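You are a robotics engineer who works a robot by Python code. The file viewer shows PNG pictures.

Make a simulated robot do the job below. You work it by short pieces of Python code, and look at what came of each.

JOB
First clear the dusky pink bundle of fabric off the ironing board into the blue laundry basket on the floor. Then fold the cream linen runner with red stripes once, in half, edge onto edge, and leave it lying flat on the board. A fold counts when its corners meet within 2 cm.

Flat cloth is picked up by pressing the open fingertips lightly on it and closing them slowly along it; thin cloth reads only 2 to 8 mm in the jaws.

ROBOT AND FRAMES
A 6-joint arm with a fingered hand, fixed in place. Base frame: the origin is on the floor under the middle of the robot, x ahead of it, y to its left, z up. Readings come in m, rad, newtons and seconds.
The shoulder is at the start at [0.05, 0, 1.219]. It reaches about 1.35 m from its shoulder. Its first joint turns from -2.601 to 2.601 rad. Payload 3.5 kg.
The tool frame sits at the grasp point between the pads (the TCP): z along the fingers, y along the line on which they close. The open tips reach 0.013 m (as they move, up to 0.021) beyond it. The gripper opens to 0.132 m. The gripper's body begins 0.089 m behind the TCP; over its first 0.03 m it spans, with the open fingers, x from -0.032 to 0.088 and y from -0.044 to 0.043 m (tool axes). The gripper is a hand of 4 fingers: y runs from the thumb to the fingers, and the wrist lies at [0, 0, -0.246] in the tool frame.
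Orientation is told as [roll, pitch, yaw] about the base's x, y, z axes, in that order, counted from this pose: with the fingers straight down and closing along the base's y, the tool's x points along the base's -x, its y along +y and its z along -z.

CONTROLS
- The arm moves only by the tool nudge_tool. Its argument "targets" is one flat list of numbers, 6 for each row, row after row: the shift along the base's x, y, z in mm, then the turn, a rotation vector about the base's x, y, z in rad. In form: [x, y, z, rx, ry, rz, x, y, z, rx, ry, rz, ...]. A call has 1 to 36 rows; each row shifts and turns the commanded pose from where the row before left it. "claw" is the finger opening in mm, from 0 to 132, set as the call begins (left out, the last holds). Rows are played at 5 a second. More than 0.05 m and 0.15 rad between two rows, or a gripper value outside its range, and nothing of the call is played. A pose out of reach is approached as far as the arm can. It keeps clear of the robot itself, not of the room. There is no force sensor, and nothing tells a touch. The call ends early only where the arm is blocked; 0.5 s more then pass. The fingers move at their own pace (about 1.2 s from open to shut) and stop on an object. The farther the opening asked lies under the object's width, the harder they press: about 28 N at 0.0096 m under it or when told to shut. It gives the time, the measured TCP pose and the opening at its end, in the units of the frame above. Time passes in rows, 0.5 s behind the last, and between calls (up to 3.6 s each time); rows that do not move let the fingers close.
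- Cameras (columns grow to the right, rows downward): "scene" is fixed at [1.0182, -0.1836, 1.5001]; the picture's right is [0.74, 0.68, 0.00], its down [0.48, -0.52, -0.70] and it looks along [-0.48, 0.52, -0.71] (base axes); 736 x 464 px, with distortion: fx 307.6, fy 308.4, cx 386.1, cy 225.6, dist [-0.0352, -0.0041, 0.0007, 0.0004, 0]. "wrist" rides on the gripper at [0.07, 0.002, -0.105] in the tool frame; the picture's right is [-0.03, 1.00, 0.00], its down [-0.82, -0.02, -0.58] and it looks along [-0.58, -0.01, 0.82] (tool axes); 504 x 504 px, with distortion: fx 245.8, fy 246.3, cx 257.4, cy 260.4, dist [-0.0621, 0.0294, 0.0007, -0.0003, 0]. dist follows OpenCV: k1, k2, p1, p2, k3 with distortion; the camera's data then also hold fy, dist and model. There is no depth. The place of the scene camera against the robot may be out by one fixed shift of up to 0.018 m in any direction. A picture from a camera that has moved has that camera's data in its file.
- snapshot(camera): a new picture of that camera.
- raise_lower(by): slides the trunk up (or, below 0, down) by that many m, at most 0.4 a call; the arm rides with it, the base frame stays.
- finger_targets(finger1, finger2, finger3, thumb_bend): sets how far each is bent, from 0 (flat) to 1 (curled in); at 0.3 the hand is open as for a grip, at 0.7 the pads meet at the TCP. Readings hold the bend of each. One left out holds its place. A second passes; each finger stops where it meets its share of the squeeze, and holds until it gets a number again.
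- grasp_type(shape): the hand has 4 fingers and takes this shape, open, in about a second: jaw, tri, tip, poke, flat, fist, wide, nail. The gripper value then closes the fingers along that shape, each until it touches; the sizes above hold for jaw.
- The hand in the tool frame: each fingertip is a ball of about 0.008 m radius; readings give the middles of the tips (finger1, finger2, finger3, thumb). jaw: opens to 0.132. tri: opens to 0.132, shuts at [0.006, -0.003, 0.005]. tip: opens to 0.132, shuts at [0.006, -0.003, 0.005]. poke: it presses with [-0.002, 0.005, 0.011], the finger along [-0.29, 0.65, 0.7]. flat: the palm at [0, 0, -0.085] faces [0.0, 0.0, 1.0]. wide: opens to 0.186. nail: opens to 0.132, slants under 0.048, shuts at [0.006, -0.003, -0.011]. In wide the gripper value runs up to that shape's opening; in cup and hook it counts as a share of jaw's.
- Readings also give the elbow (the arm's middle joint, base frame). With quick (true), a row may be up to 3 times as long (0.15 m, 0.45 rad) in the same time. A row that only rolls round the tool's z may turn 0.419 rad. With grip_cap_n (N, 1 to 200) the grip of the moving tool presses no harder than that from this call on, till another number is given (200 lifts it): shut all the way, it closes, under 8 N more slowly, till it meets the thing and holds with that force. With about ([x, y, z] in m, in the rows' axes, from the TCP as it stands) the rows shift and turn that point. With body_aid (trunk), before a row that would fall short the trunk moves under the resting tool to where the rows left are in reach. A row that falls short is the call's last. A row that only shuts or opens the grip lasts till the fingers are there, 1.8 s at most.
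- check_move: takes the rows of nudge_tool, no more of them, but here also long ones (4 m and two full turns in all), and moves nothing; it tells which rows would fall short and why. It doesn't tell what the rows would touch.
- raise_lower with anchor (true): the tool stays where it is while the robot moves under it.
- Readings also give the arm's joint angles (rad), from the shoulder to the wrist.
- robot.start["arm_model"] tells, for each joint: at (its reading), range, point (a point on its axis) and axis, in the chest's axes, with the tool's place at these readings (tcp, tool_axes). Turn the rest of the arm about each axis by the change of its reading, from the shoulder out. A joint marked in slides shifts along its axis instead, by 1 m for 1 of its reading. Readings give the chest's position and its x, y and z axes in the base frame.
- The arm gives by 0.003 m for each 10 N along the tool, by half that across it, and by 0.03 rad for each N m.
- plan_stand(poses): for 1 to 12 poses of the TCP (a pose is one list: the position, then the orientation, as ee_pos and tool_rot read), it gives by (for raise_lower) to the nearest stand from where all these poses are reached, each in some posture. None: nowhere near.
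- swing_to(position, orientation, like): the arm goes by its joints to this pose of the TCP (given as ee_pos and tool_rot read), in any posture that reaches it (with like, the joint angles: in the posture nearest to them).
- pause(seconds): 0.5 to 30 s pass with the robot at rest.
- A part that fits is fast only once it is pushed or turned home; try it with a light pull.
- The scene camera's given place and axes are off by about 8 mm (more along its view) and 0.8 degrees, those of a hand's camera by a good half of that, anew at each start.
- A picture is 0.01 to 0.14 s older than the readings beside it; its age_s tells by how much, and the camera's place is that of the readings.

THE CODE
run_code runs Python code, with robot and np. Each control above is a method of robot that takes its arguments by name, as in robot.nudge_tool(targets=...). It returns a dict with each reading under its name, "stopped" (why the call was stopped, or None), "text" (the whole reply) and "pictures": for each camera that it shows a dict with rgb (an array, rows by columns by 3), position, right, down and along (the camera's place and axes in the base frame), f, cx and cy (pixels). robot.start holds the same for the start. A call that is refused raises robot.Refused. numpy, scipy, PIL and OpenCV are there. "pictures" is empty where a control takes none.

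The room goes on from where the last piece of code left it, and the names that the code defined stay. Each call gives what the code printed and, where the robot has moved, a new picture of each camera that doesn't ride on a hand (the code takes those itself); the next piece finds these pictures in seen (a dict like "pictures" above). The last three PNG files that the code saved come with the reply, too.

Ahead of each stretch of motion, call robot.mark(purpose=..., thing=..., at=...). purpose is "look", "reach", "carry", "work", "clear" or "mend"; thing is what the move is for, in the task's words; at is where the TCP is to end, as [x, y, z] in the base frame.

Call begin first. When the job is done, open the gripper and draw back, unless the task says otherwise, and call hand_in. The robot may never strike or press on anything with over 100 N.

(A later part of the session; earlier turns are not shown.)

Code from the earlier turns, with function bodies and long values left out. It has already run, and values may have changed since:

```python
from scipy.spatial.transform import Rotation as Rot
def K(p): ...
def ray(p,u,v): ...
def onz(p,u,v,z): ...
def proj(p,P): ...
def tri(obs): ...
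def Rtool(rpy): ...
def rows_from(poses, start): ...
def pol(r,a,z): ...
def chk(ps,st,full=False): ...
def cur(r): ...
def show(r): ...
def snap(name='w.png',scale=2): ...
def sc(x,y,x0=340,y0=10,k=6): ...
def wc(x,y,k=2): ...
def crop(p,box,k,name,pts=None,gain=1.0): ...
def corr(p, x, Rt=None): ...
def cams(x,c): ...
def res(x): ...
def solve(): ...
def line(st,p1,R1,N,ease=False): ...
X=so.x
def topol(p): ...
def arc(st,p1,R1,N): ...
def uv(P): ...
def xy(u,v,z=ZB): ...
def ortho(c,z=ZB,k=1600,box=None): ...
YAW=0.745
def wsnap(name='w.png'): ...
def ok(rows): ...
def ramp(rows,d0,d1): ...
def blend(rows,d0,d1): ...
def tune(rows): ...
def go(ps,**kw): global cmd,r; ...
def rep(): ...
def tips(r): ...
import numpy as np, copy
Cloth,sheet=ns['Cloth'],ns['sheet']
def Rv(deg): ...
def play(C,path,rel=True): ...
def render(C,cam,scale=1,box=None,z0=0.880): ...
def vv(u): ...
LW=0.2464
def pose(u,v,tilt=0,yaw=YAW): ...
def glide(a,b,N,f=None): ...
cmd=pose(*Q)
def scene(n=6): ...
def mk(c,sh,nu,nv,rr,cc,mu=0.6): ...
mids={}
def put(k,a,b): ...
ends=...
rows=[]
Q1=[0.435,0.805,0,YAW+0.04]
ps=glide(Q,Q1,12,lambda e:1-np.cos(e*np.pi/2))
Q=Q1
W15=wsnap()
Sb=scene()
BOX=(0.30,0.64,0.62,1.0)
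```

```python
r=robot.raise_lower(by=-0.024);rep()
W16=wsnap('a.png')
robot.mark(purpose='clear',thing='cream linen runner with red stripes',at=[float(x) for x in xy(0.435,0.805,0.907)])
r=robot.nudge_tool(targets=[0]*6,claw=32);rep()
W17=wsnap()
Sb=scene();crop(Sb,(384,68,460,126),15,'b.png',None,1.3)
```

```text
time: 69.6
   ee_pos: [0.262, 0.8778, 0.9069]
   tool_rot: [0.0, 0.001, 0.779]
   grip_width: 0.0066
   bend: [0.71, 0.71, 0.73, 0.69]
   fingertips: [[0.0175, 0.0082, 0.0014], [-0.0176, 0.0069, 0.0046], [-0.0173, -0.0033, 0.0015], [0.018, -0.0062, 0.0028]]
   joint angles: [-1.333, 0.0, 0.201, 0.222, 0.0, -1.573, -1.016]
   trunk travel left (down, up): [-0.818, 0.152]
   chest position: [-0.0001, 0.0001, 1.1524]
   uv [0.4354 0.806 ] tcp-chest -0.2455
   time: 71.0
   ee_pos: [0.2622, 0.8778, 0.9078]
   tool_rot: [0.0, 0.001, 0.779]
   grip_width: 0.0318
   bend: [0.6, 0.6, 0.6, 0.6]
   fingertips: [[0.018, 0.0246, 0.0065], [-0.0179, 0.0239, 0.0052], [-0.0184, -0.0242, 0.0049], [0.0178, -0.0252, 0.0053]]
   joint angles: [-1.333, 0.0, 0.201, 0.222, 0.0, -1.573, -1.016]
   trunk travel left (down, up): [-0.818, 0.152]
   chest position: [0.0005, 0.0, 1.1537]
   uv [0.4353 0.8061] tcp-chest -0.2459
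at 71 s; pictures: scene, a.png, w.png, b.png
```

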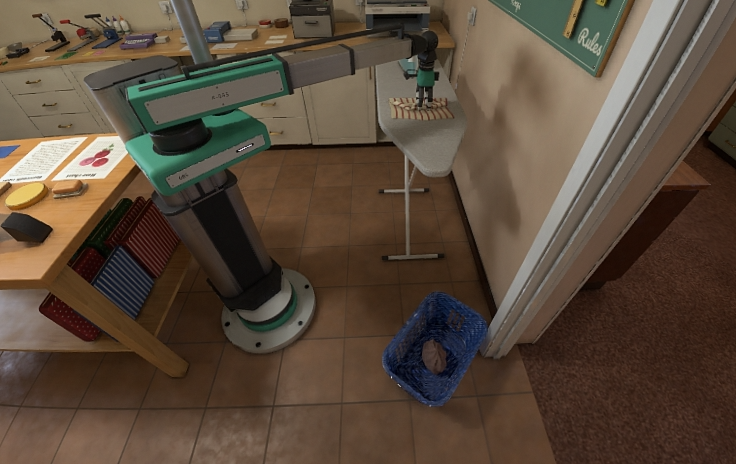

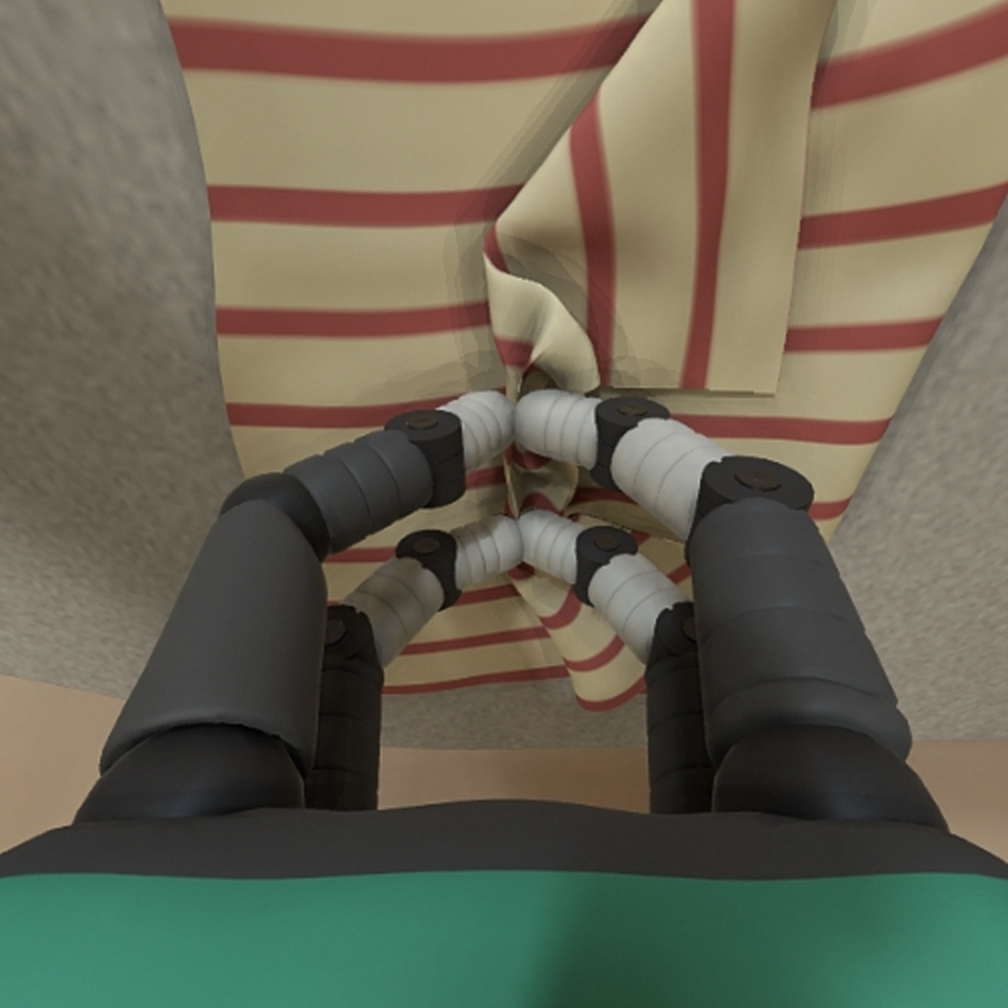

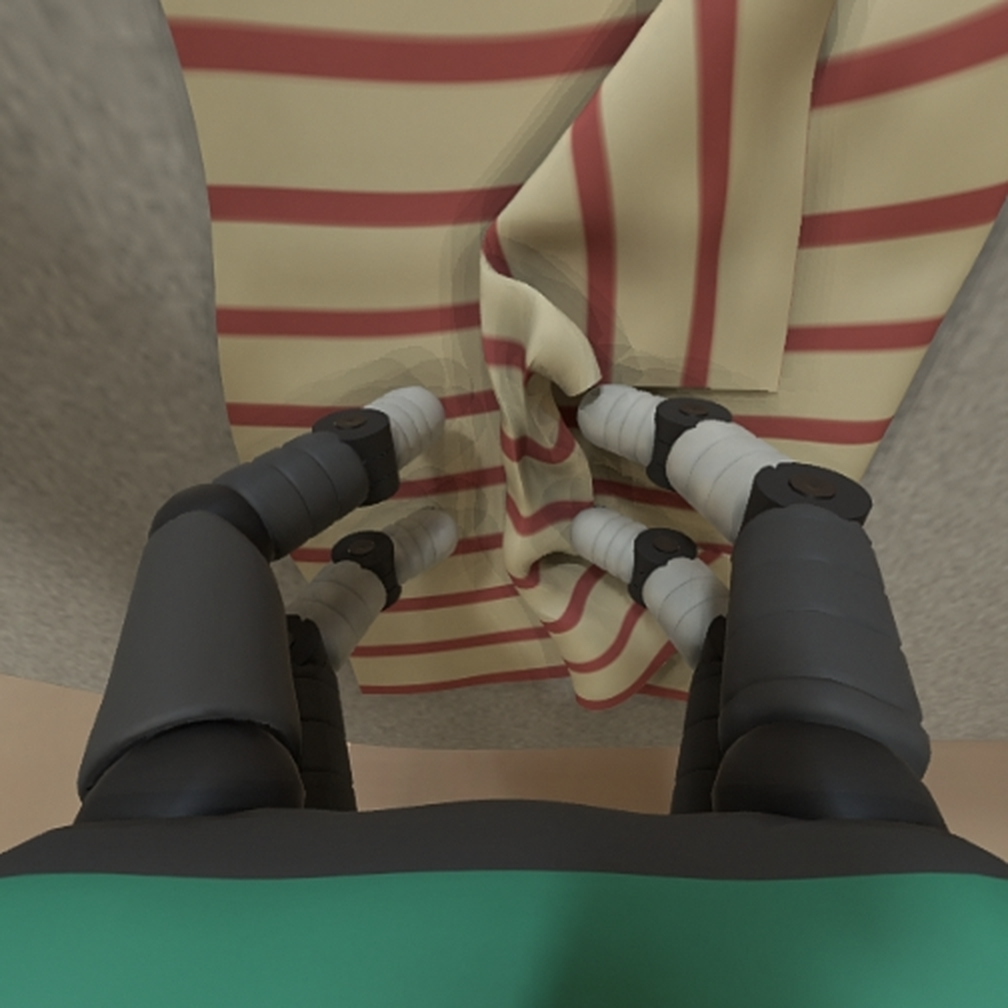

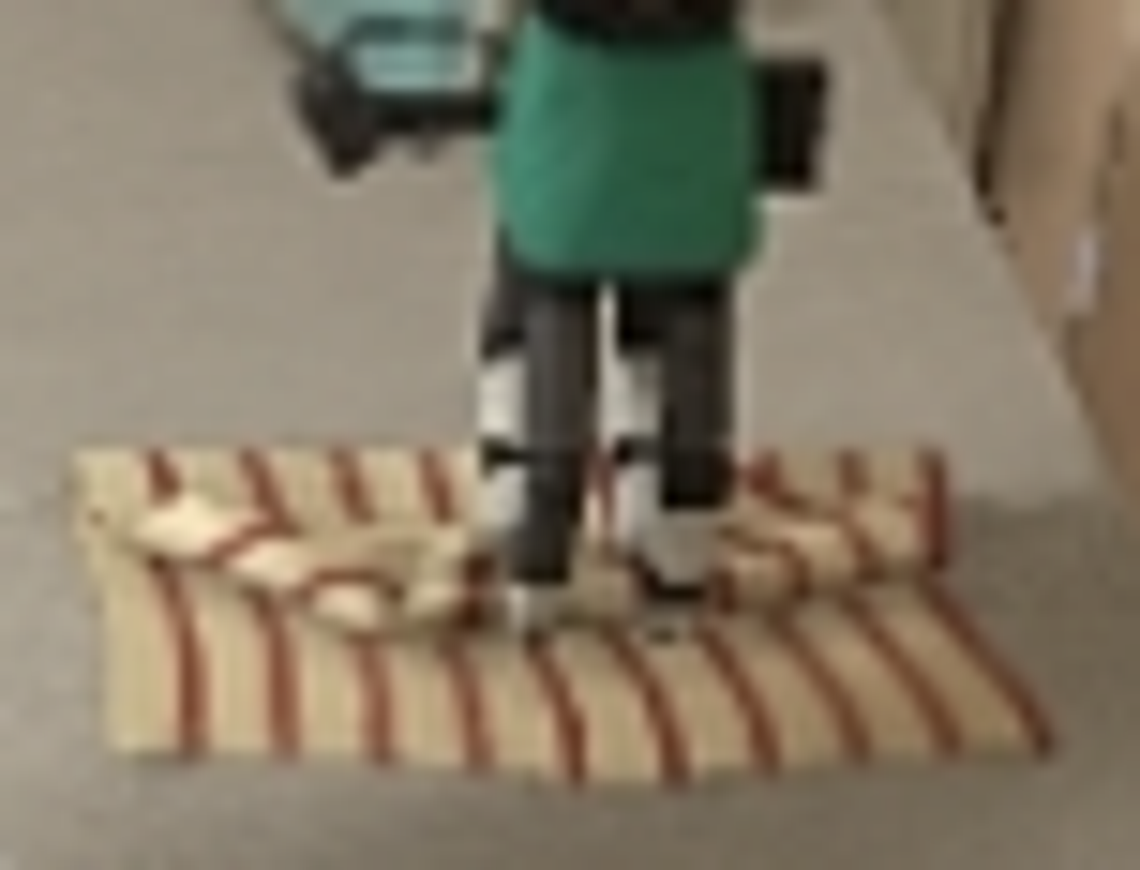

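```python
crop(W17,(220,100,400,370),4,'a.png',None,1.4)
ortho(cams(X,W17),z=0.885,k=2600,box=BOX).save('b.png')
W15c,W17c=cams(X,W15),cams(X,W17)
for n,a,b in [('FL',(738,381),(777,391)),('st1',(675,374),(698,387)),('fold stripe',(838,398),(888,430)),('near',(256,303),(217,321))]:
    P_,e=tri([(W15c,*wc(*a)),(W17c,*wc(*b))]);print(n,uv(P_),P_[2],e)
```

```text
FL [0.5061 0.7876] 0.8921979640414275 [array([ 1.5, -4.1]), array([-1.8,  4.6])]
st1 [0.4988 0.7998] 0.8533220772075887 [array([ 1.2, -1.9]), array([-1.3,  2.1])]
fold stripe [0.5316 0.791 ] 0.9043896445869298 [array([ 0.2, -0.2]), array([-0.2,  0.2])]
near [0.3561 0.7663] 0.8811407466867859 [array([0.1, 0.1]), array([-0.1, -0.2])]
at 71 s; pictures: a.png, b.png
```

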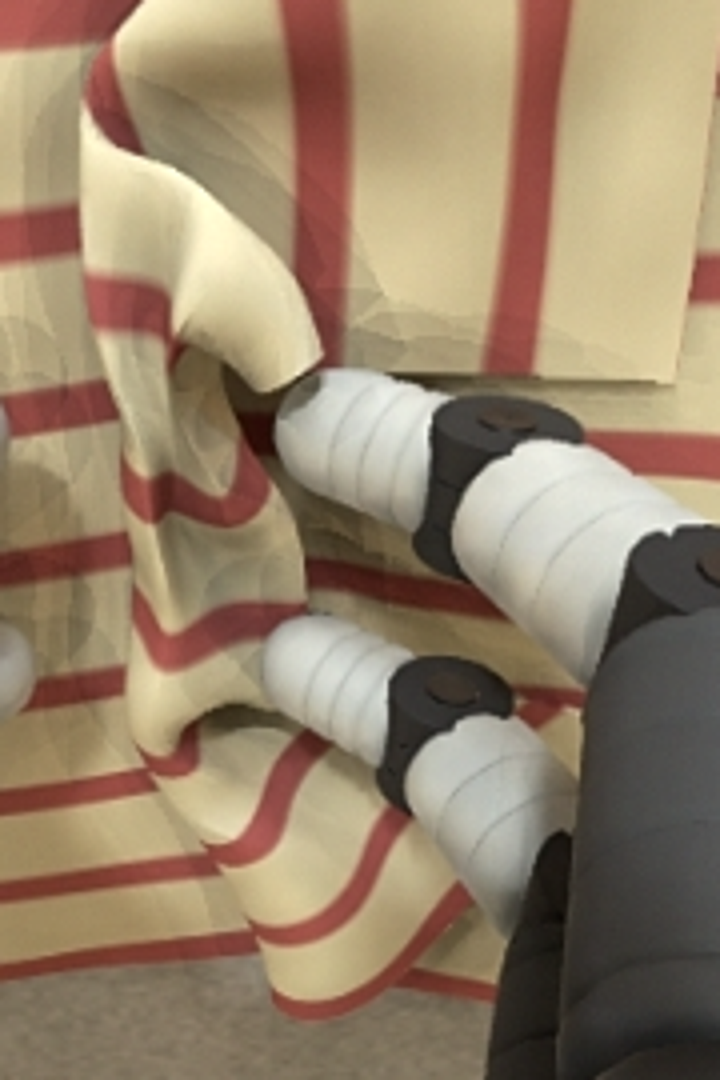

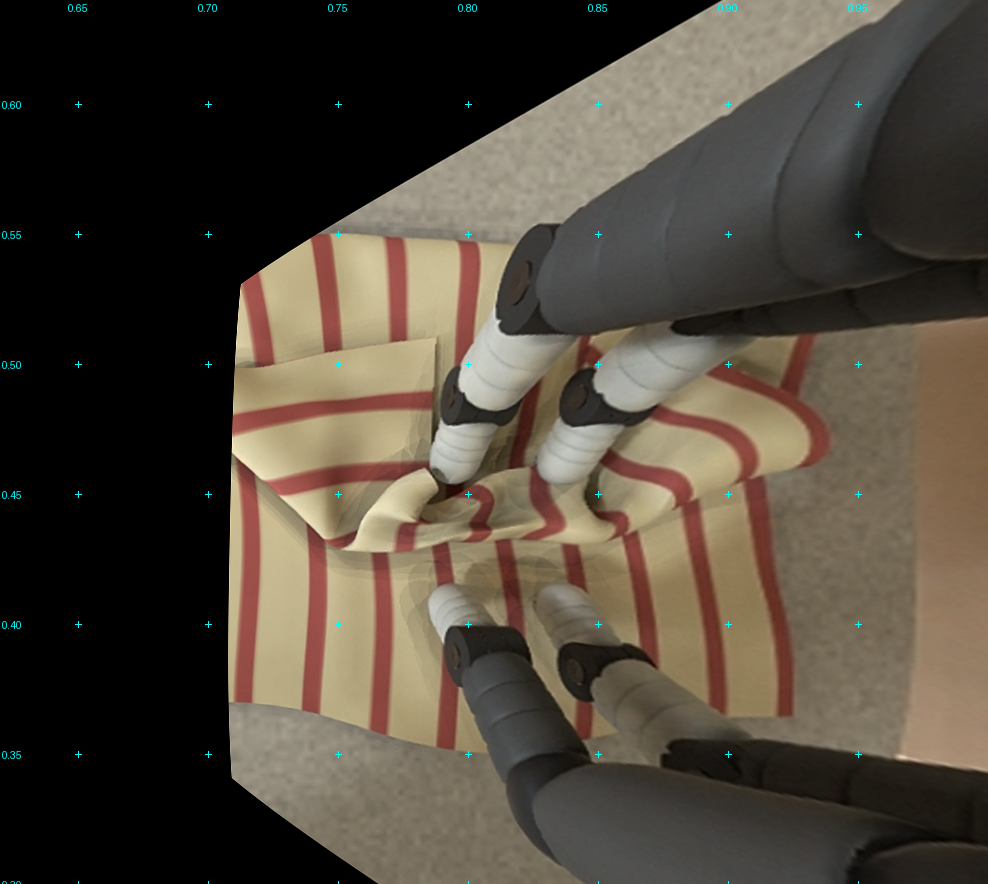

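```python
robot.mark(purpose='work',thing='cream linen runner with red stripes',at=[float(x) for x in xy(0.37,0.803,0.902)])
r=robot.raise_lower(by=-0.005)
Q1=[0.402,0.804,0,Q[3]]
go(glide(Q,Q1,4));Q=Q1
W18=wsnap()
ortho(cams(X,W18),z=0.885,k=2600,box=BOX).save('b.png')
Sb=scene();crop(Sb,(384,68,460,126),15,'a.png',None,1.3)
```

```text
offsets (-0.5, 0.5, [-9.0, -8.0, -7.0, -6.0, -5.0, -4.0, -3.0, -2.0, -1.0, 0.0, 1.0, 2.0, 3.0, 4.0, 5.0, 6.0, 7.0, 8.0, 9.0, 10.0])
   time: 72.8
   ee_pos: [0.284, 0.8556, 0.9007]
   tool_rot: [0.0, 0.001, 0.779]
   grip_width: 0.0324
   bend: [0.6, 0.6, 0.6, 0.6]
   fingertips: [[0.018, 0.0246, 0.0065], [-0.0179, 0.0239, 0.0052], [-0.0184, -0.0242, 0.0049], [0.0198, -0.0238, 0.0048]]
   joint angles: [-1.304, 0.0, 0.194, 0.213, 0.002, -1.573, -1.047]
   trunk travel left (down, up): [-0.813, 0.157]
   chest position: [0.0001, 0.0003, 1.1486]
   uv [0.4042 0.8058] tcp-chest -0.2479
at 73 s; pictures: scene, w.png, b.png, a.png
```

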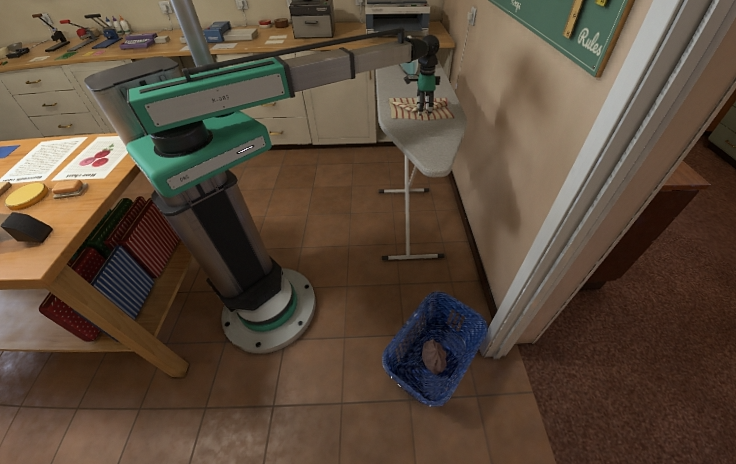

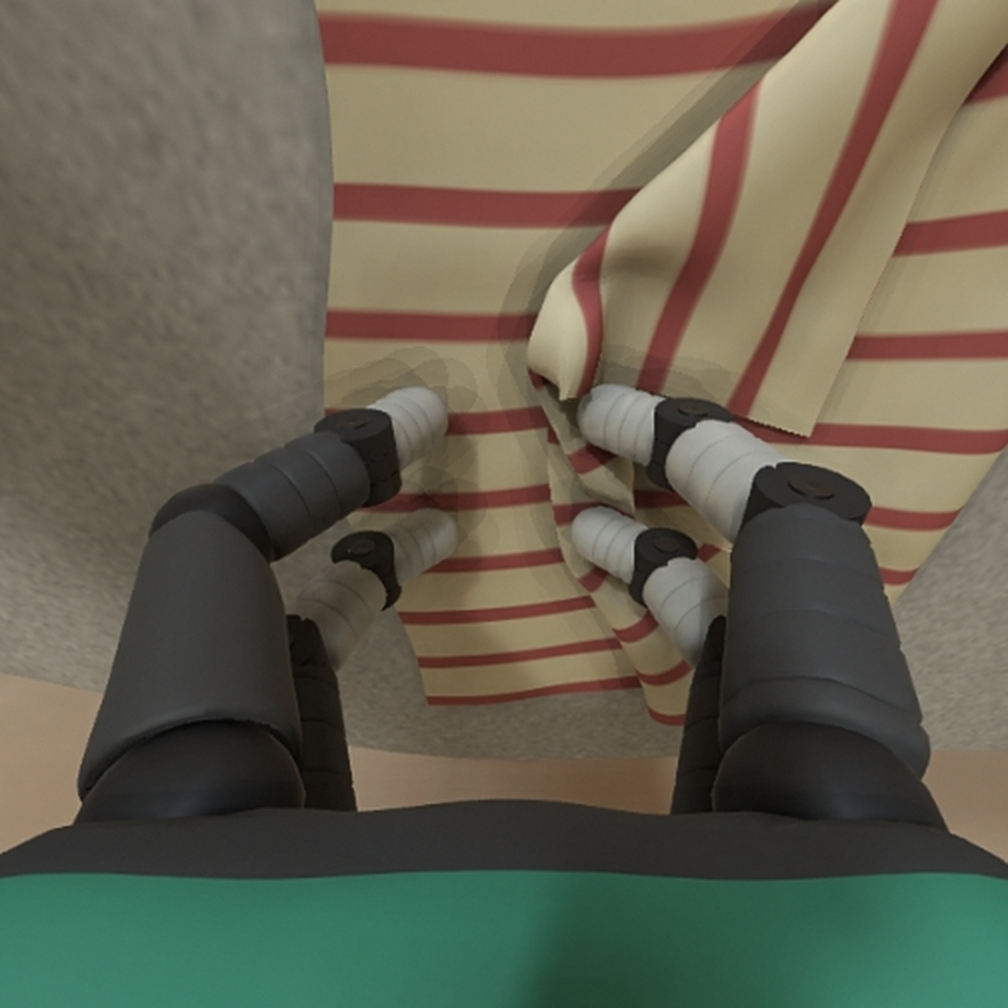

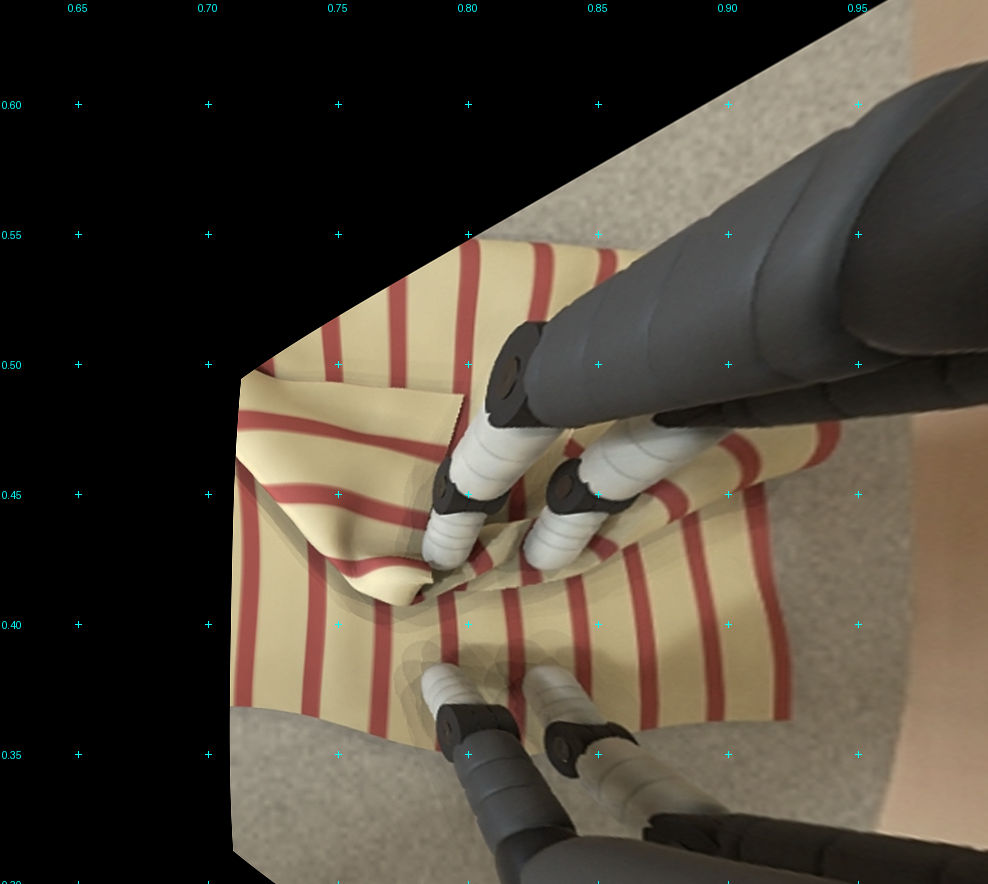

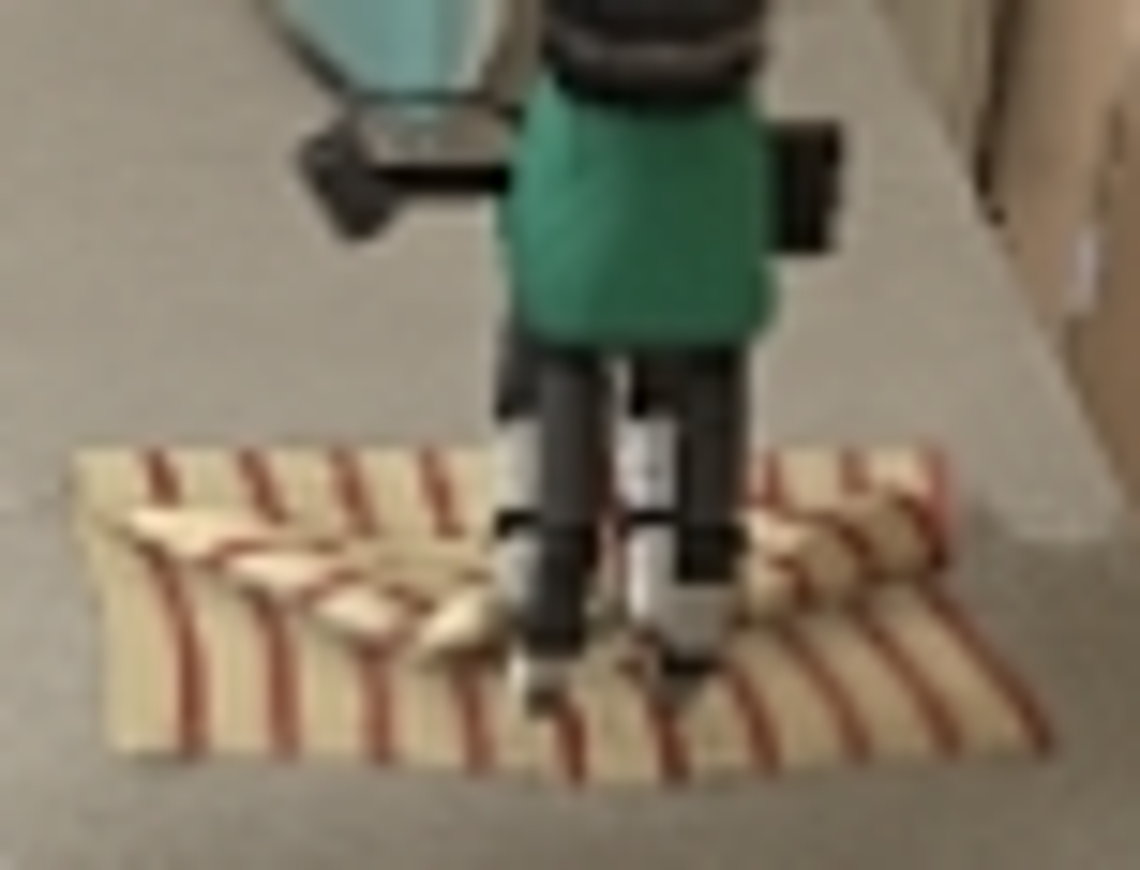

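```python
Q1=[0.362,0.803,0,Q[3]]
go(glide(Q,Q1,4));Q=Q1
W19=wsnap()
ortho(cams(X,W19),z=0.885,k=2600,box=BOX).save('b.png')
Sb=scene();crop(Sb,(384,68,460,126),15,'a.png',None,1.3)
```

```text
offsets (0.5, 0.0, [-10.0, -9.0, -8.0, -7.0, -6.0, -5.0, -4.0, -3.0, -2.0, -1.0, 0.0, 1.0, 2.0, 3.0, 4.0, 5.0, 6.0, 7.0, 8.0, 9.0, 10.0])
   time: 74.0
   ee_pos: [0.3117, 0.8262, 0.9004]
   tool_rot: [0.0, 0.001, 0.779]
   grip_width: 0.0324
   bend: [0.6, 0.6, 0.6, 0.6]
   fingertips: [[0.018, 0.0246, 0.0065], [-0.0179, 0.0239, 0.0052], [-0.0184, -0.0242, 0.0049], [0.0198, -0.0238, 0.0048]]
   joint angles: [-1.264, 0.0, 0.183, 0.202, 0.002, -1.573, -1.086]
   trunk travel left (down, up): [-0.813, 0.157]
   chest position: [0.0, 0.0004, 1.1486]
   uv [0.3638 0.8046] tcp-chest -0.2482
at 74 s; pictures: scene, w.png, b.png, a.png
```

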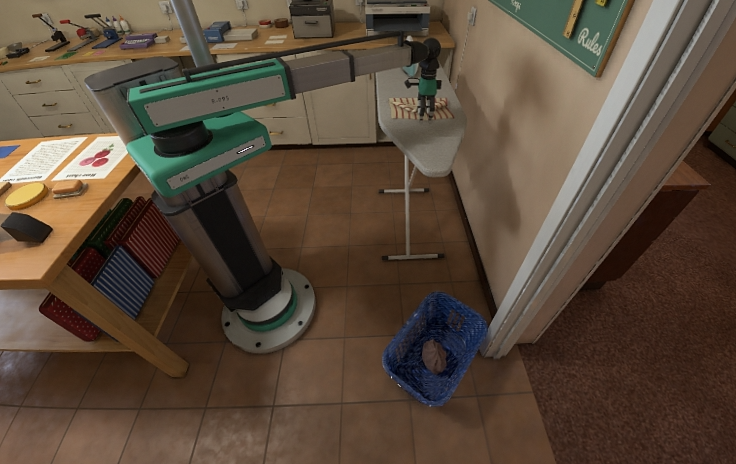

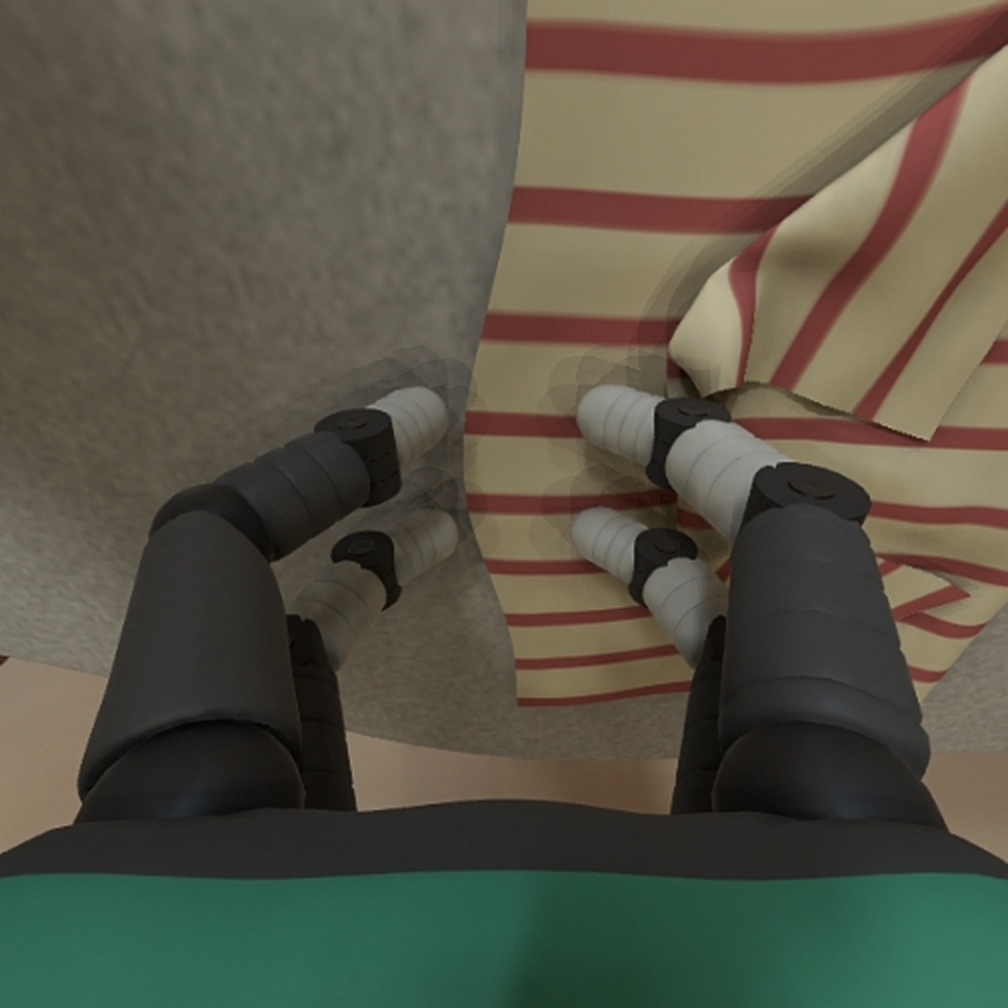

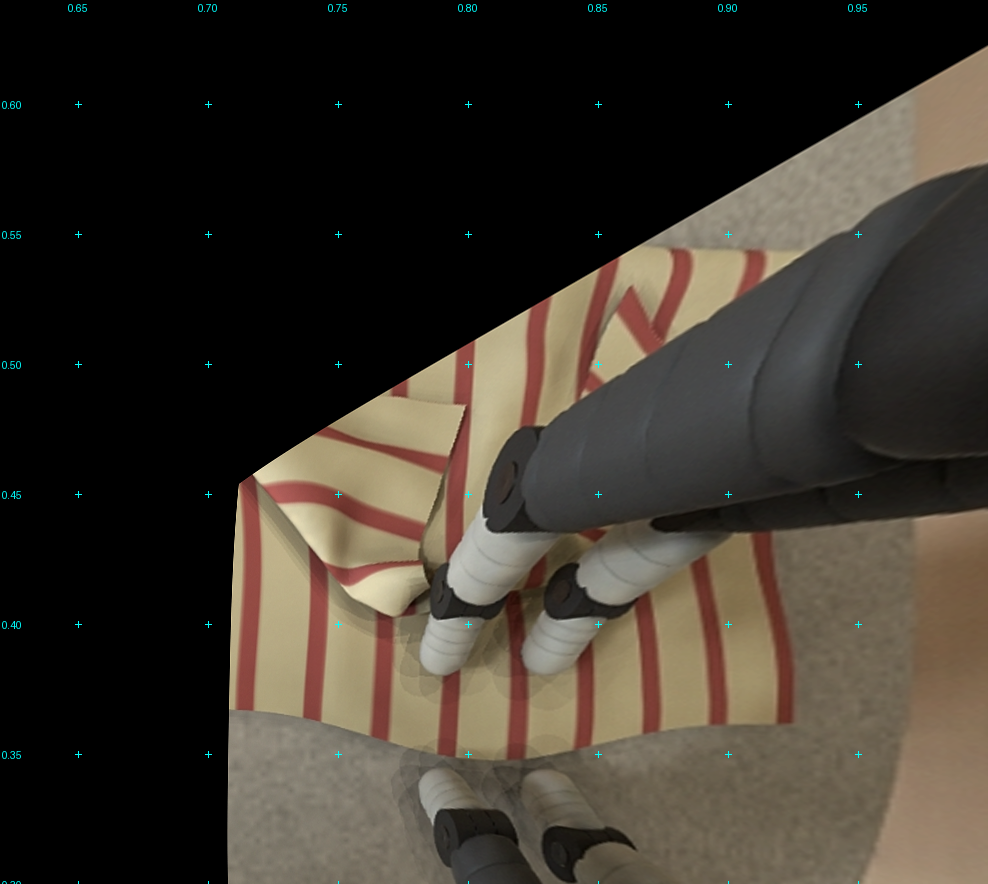

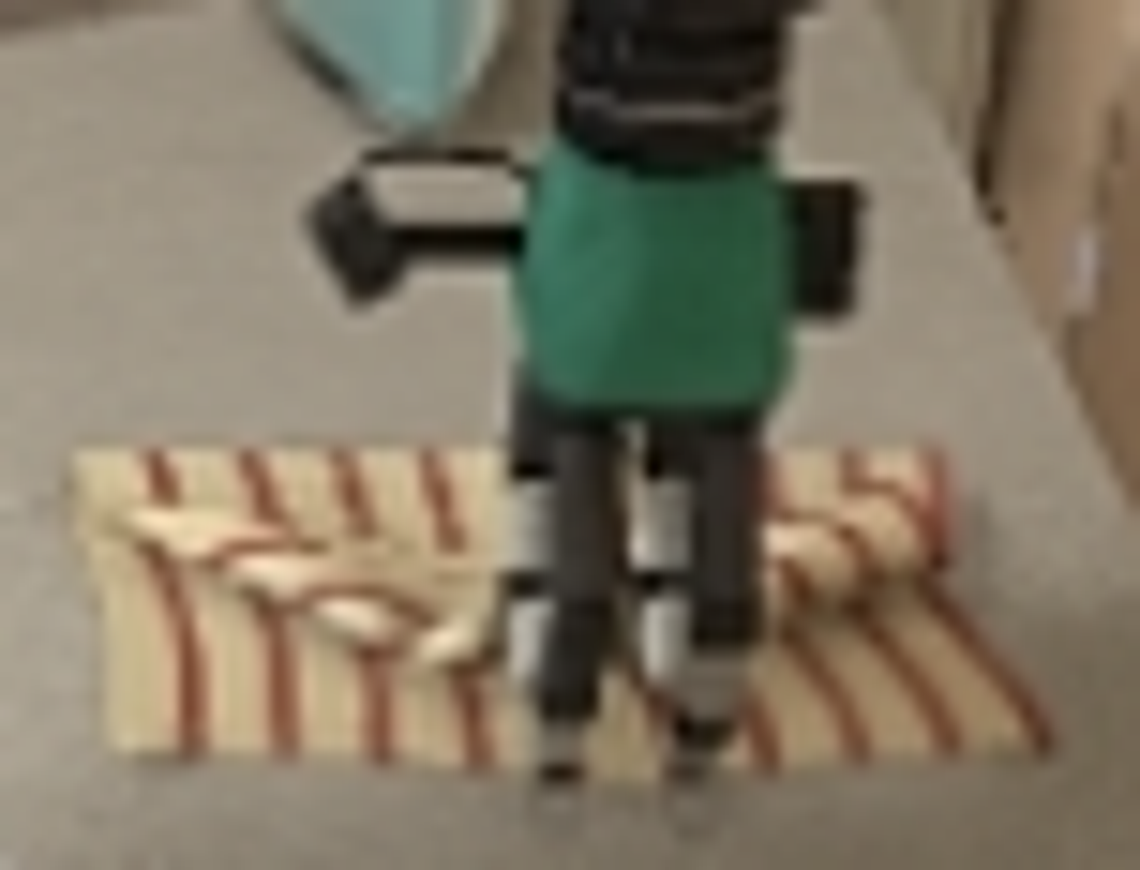

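```python
PP=np.array([-0.018,0,0.005])   # midpoint of finger2 / finger3 tips
def pose(u,v,tilt=0,yaw=YAW,pitch=0,pp=None):
    pp=PP if pp is None else pp
    R0=Rtool([0,0,yaw]);R=Rot.from_rotvec(-R0[:,0]*np.radians(tilt)).as_matrix()@Rot.from_rotvec(R0[:,1]*np.radians(pitch)).as_matrix()@R0
    P=xy(u,v,0)-R@pp;P[2]=LW*R[2,2]
    return (P,R)
def state():
    P,R=cur(r);q=P+R@PP;return uv(q),q[2]
Q=list(uv(cmd[0]+cmd[1]@PP))+[0,Q[3],0];print(Q,pose(*Q)[0],cmd[0])
robot.mark(purpose='mend',thing='left corner of the cream linen runner',at=[float(x) for x in xy(0.48,0.775,0.90)])
r=robot.raise_lower(by=0.04)
Q1=[0.468,0.782,0,0.0,18]
go(glide(Q,Q1,9),claw=27);Q=Q1;print(state())
W20=wsnap()
ortho(cams(X,W20),z=0.885,k=2600,box=BOX).save('b.png')
Sb=scene();crop(Sb,(384,68,460,126),15,'a.png',None,1.3)
```

```text
[np.float64(0.36198588996776654), np.float64(0.8209844244123791), 0, 0.785, 0] [ 0.3118  0.8238 -0.2464] [ 0.3118  0.8238 -0.2464]
offsets (-0.5, 1.0, [-3.0, -2.0, -1.0, 0.0, 1.0, 2.0, 3.0, 4.0, 5.0])
   time: 77.1
   ee_pos: [0.2057, 0.8846, 0.9541]
   tool_rot: [0.001, 0.317, 0.0]
   grip_width: 0.0274
   bend: [0.62, 0.62, 0.62, 0.61]
   fingertips: [[0.0178, 0.0209, 0.0056], [-0.0183, 0.0213, 0.0048], [-0.0184, -0.0222, 0.005], [0.0193, -0.0213, 0.0054]]
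   joint angles: [-1.314, 0.0, 0.208, 0.227, 0.307, -1.648, -0.243]
   trunk travel left (down, up): [-0.853, 0.117]
   chest position: [0.0001, -0.0002, 1.1879]
   uv [0.4801 0.771 ] tcp-chest -0.2338
(array([0.4691, 0.7819]), np.float64(0.9437382141759446))
at 77 s; pictures: scene, w.png, b.png, a.png
```

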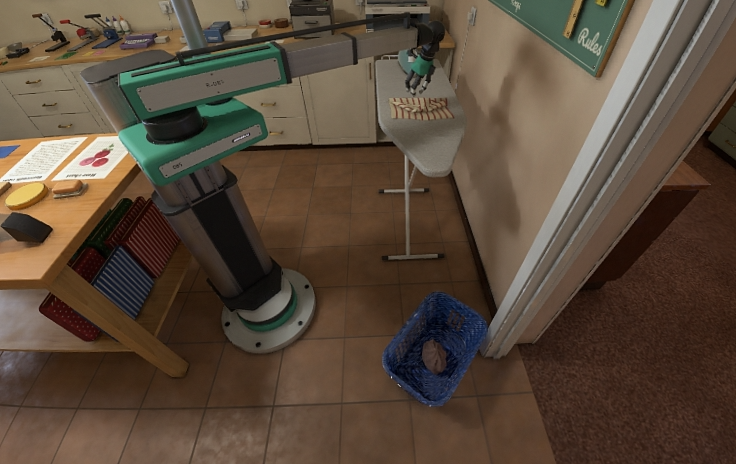

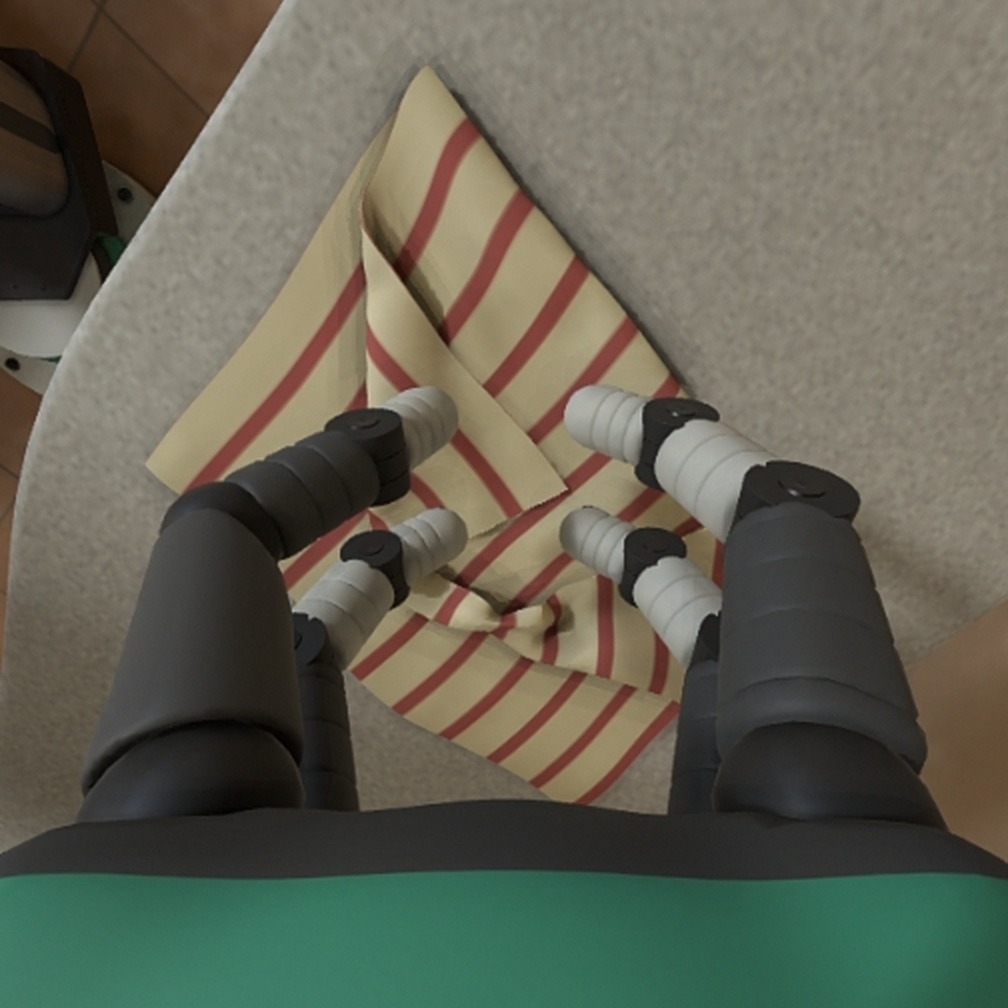

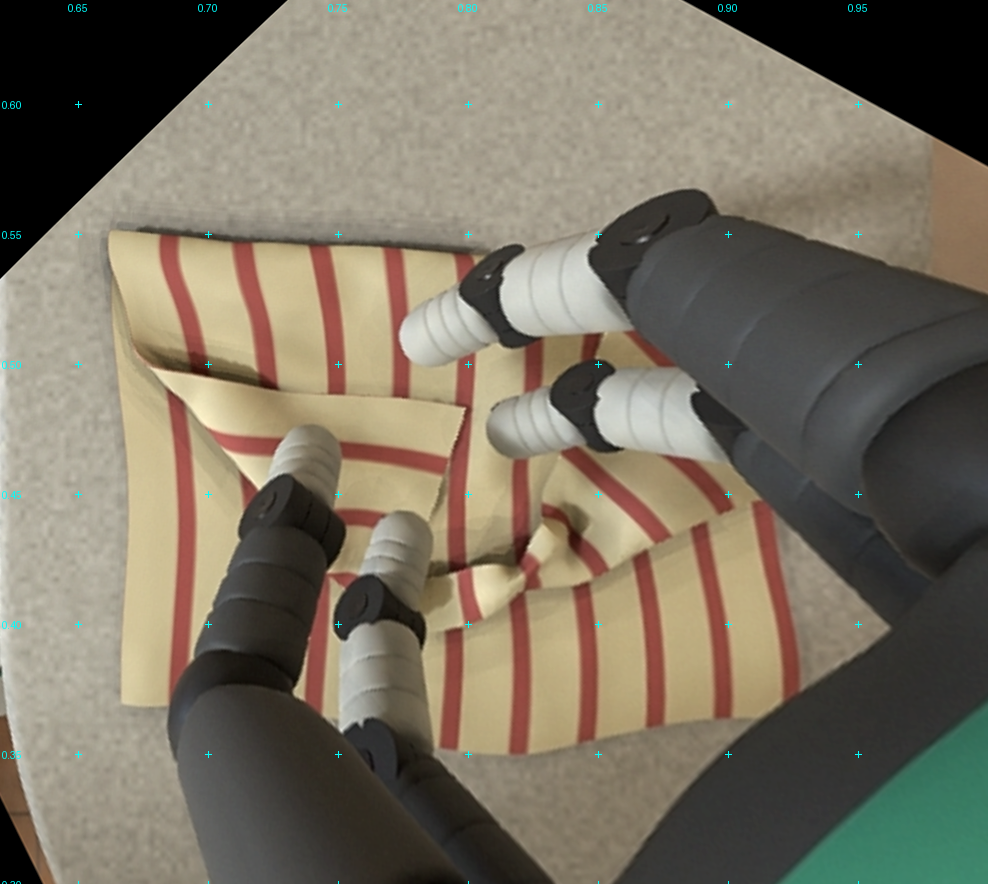

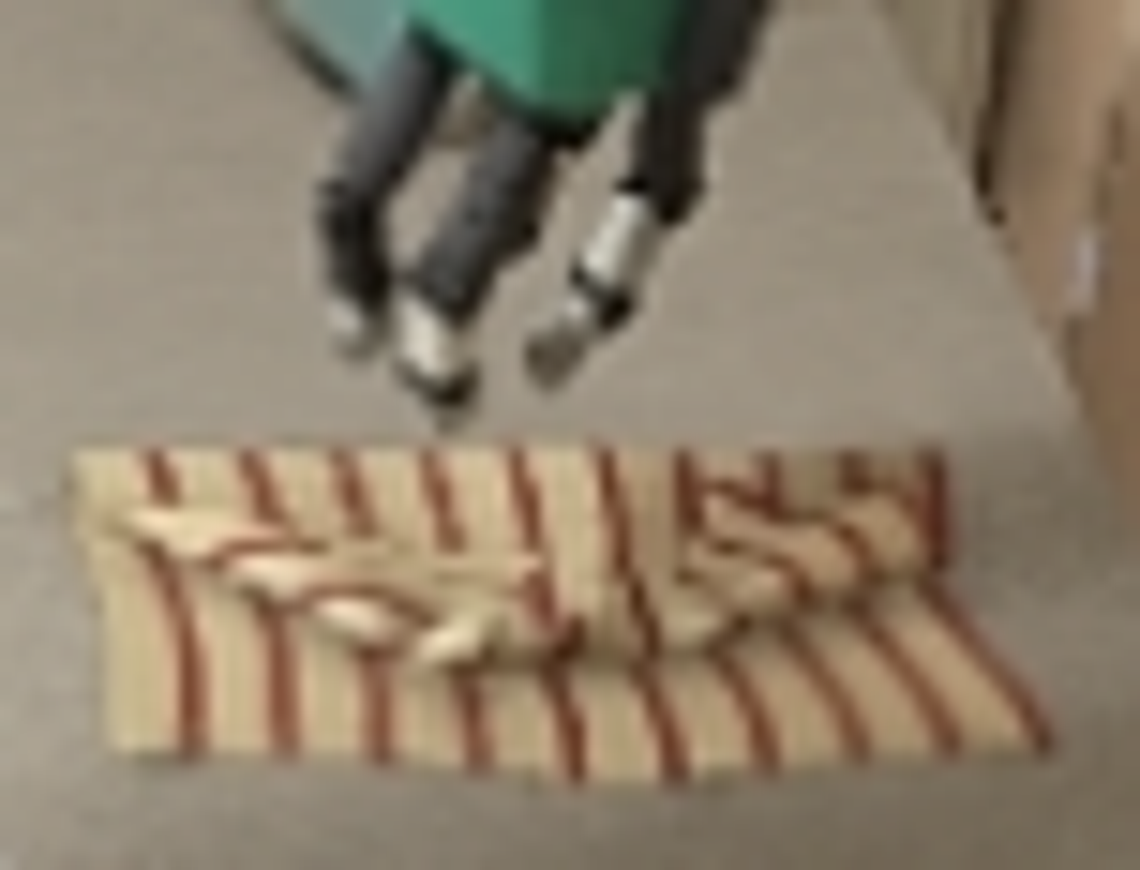

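```python
W19c,W20c=cams(X,W19),cams(X,W20)
crop(W19,(340,130,504,260),7,'a.png',None,1.3);crop(W20,(170,170,334,300),7,'b.png',None,1.3)
for n,a,b in [('FL',(929,441),(568,490)),('st1 end',(866,420),(515,514)),('NRstripe',(520,623),(541,785))]:
    P_,e=tri([(W19c,*wc(*a)),(W20c,*wc(*b))]);print(n,uv(P_),P_[2],e)
print('NL',uv(onz(W20c,*wc(146,464),0.881)),'NR',uv(onz(W19c,*wc(518,706),0.881)),uv(onz(cams(X,W17),*wc(360,694),0.881)))
```

```text
FL [0.483 0.799] 0.8863403695927923 [array([-0.3,  0.6]), array([-0.2, -0.3])]
st1 end [0.4609 0.7911] 0.8874776660501751 [array([ 0.2, -0.5]), array([0.2, 0.3])]
NRstripe [0.3609 0.9045] 0.866750402522475 [array([-2.8,  9.8]), array([-2.2, -8.6])]
NL [0.3672 0.6656] NR [0.362 0.931] [0.3613 0.9311]
at 77 s; pictures: a.png, b.png
```

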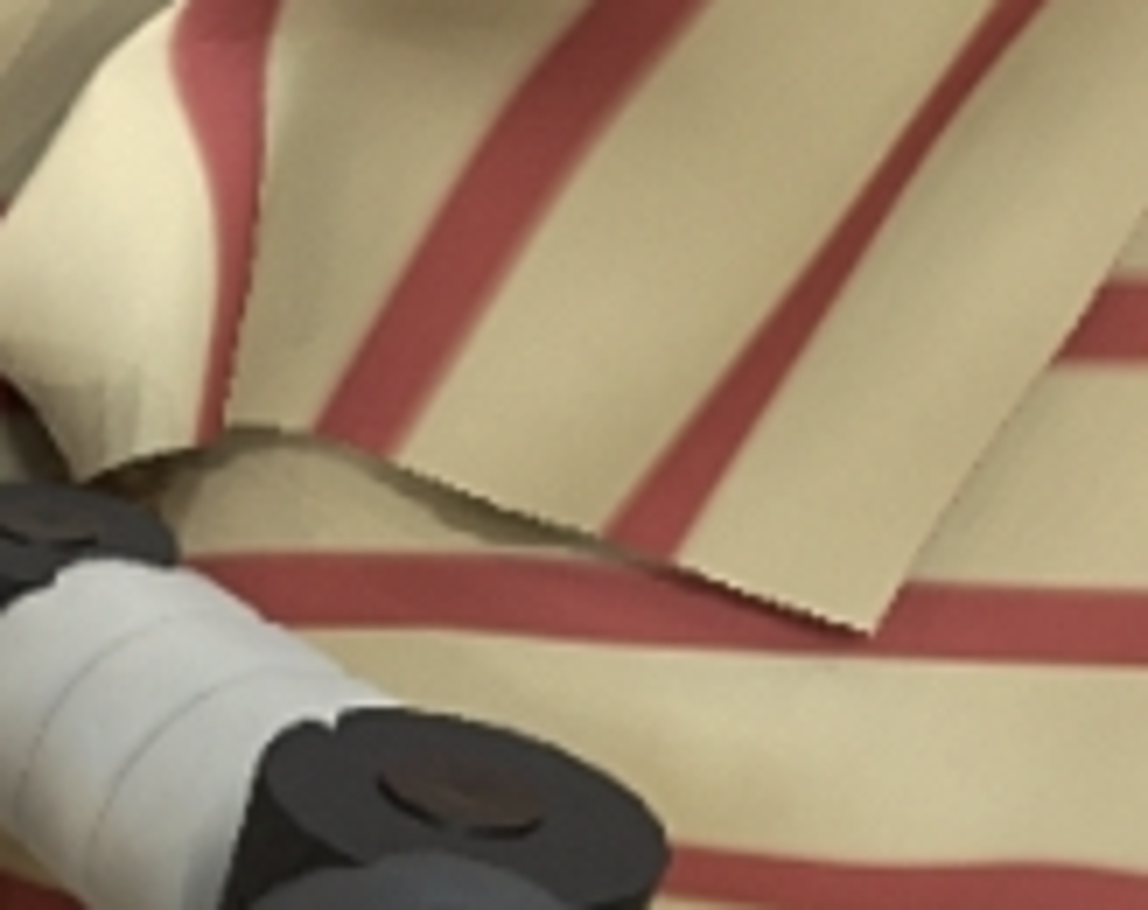

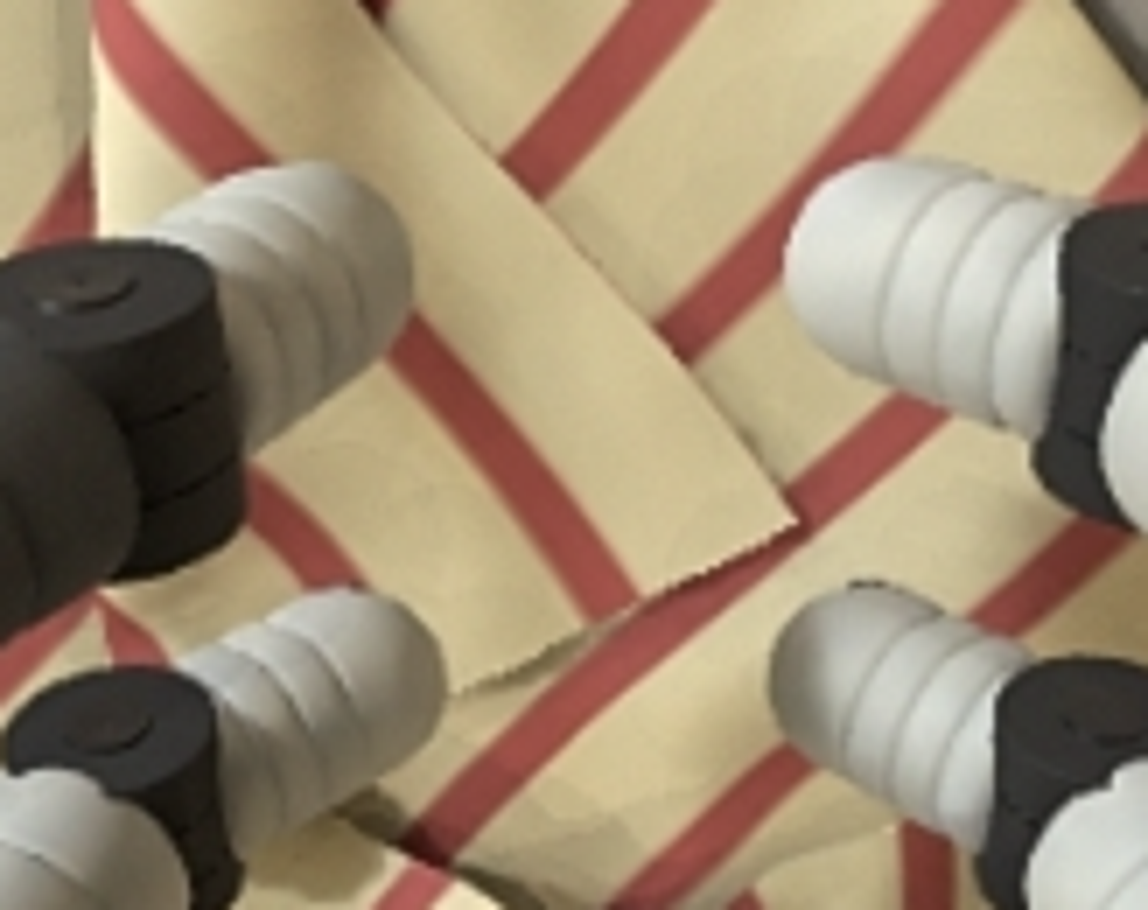

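```python
Q1=[0.463,0.778,0,0.0,18]
go(glide(Q,Q1,1));Q=Q1
r=robot.raise_lower(by=-0.051);rep();print(state(),[(uv(t),round(t[2],4)) for t in tips(r)])
W21=wsnap()
```

```text
offsets (-0.5, [np.float64(-3.0), np.float64(-2.0), np.float64(-1.0), np.float64(0.0), np.float64(1.0), np.float64(2.0)])
   time: 77.8
   ee_pos: [0.207, 0.8792, 0.953]
   tool_rot: [0.003, 0.317, 0.001]
   grip_width: 0.0274
   bend: [0.62, 0.62, 0.62, 0.61]
   fingertips: [[0.0178, 0.0209, 0.0056], [-0.0183, 0.0213, 0.0048], [-0.0184, -0.0222, 0.005], [0.0193, -0.0213, 0.0054]]
   joint angles: [-1.311, 0.0, 0.204, 0.225, 0.307, -1.648, -0.248]
   trunk travel left (down, up): [-0.853, 0.117]
   chest position: [0.0004, 0.0011, 1.188]
   uv [0.4753 0.7681] tcp-chest -0.235
   time: 78.9
   ee_pos: [0.206, 0.8799, 0.9027]
   tool_rot: [0.003, 0.317, 0.001]
   grip_width: 0.0274
   bend: [0.62, 0.62, 0.62, 0.61]
   fingertips: [[0.0178, 0.0209, 0.0056], [-0.0183, 0.0213, 0.0048], [-0.0184, -0.0222, 0.005], [0.0193, -0.0213, 0.0054]]
   joint angles: [-1.312, 0.0, 0.204, 0.223, 0.307, -1.648, -0.248]
   trunk travel left (down, up): [-0.802, 0.168]
   chest position: [-0.0002, -0.0, 1.1363]
   uv [0.4765 0.7678] tcp-chest -0.2336
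(array([0.4655, 0.7789]), np.float64(0.8923382331794257)) [(array([0.5045, 0.7694]), np.float64(0.903)), (array([0.4804, 0.7942]), np.float64(0.8925)), (array([0.4496, 0.7634]), np.float64(0.8922)), (array([0.4756, 0.7386]), np.float64(0.9035))]
at 79 s; pictures: scene, w.png
```

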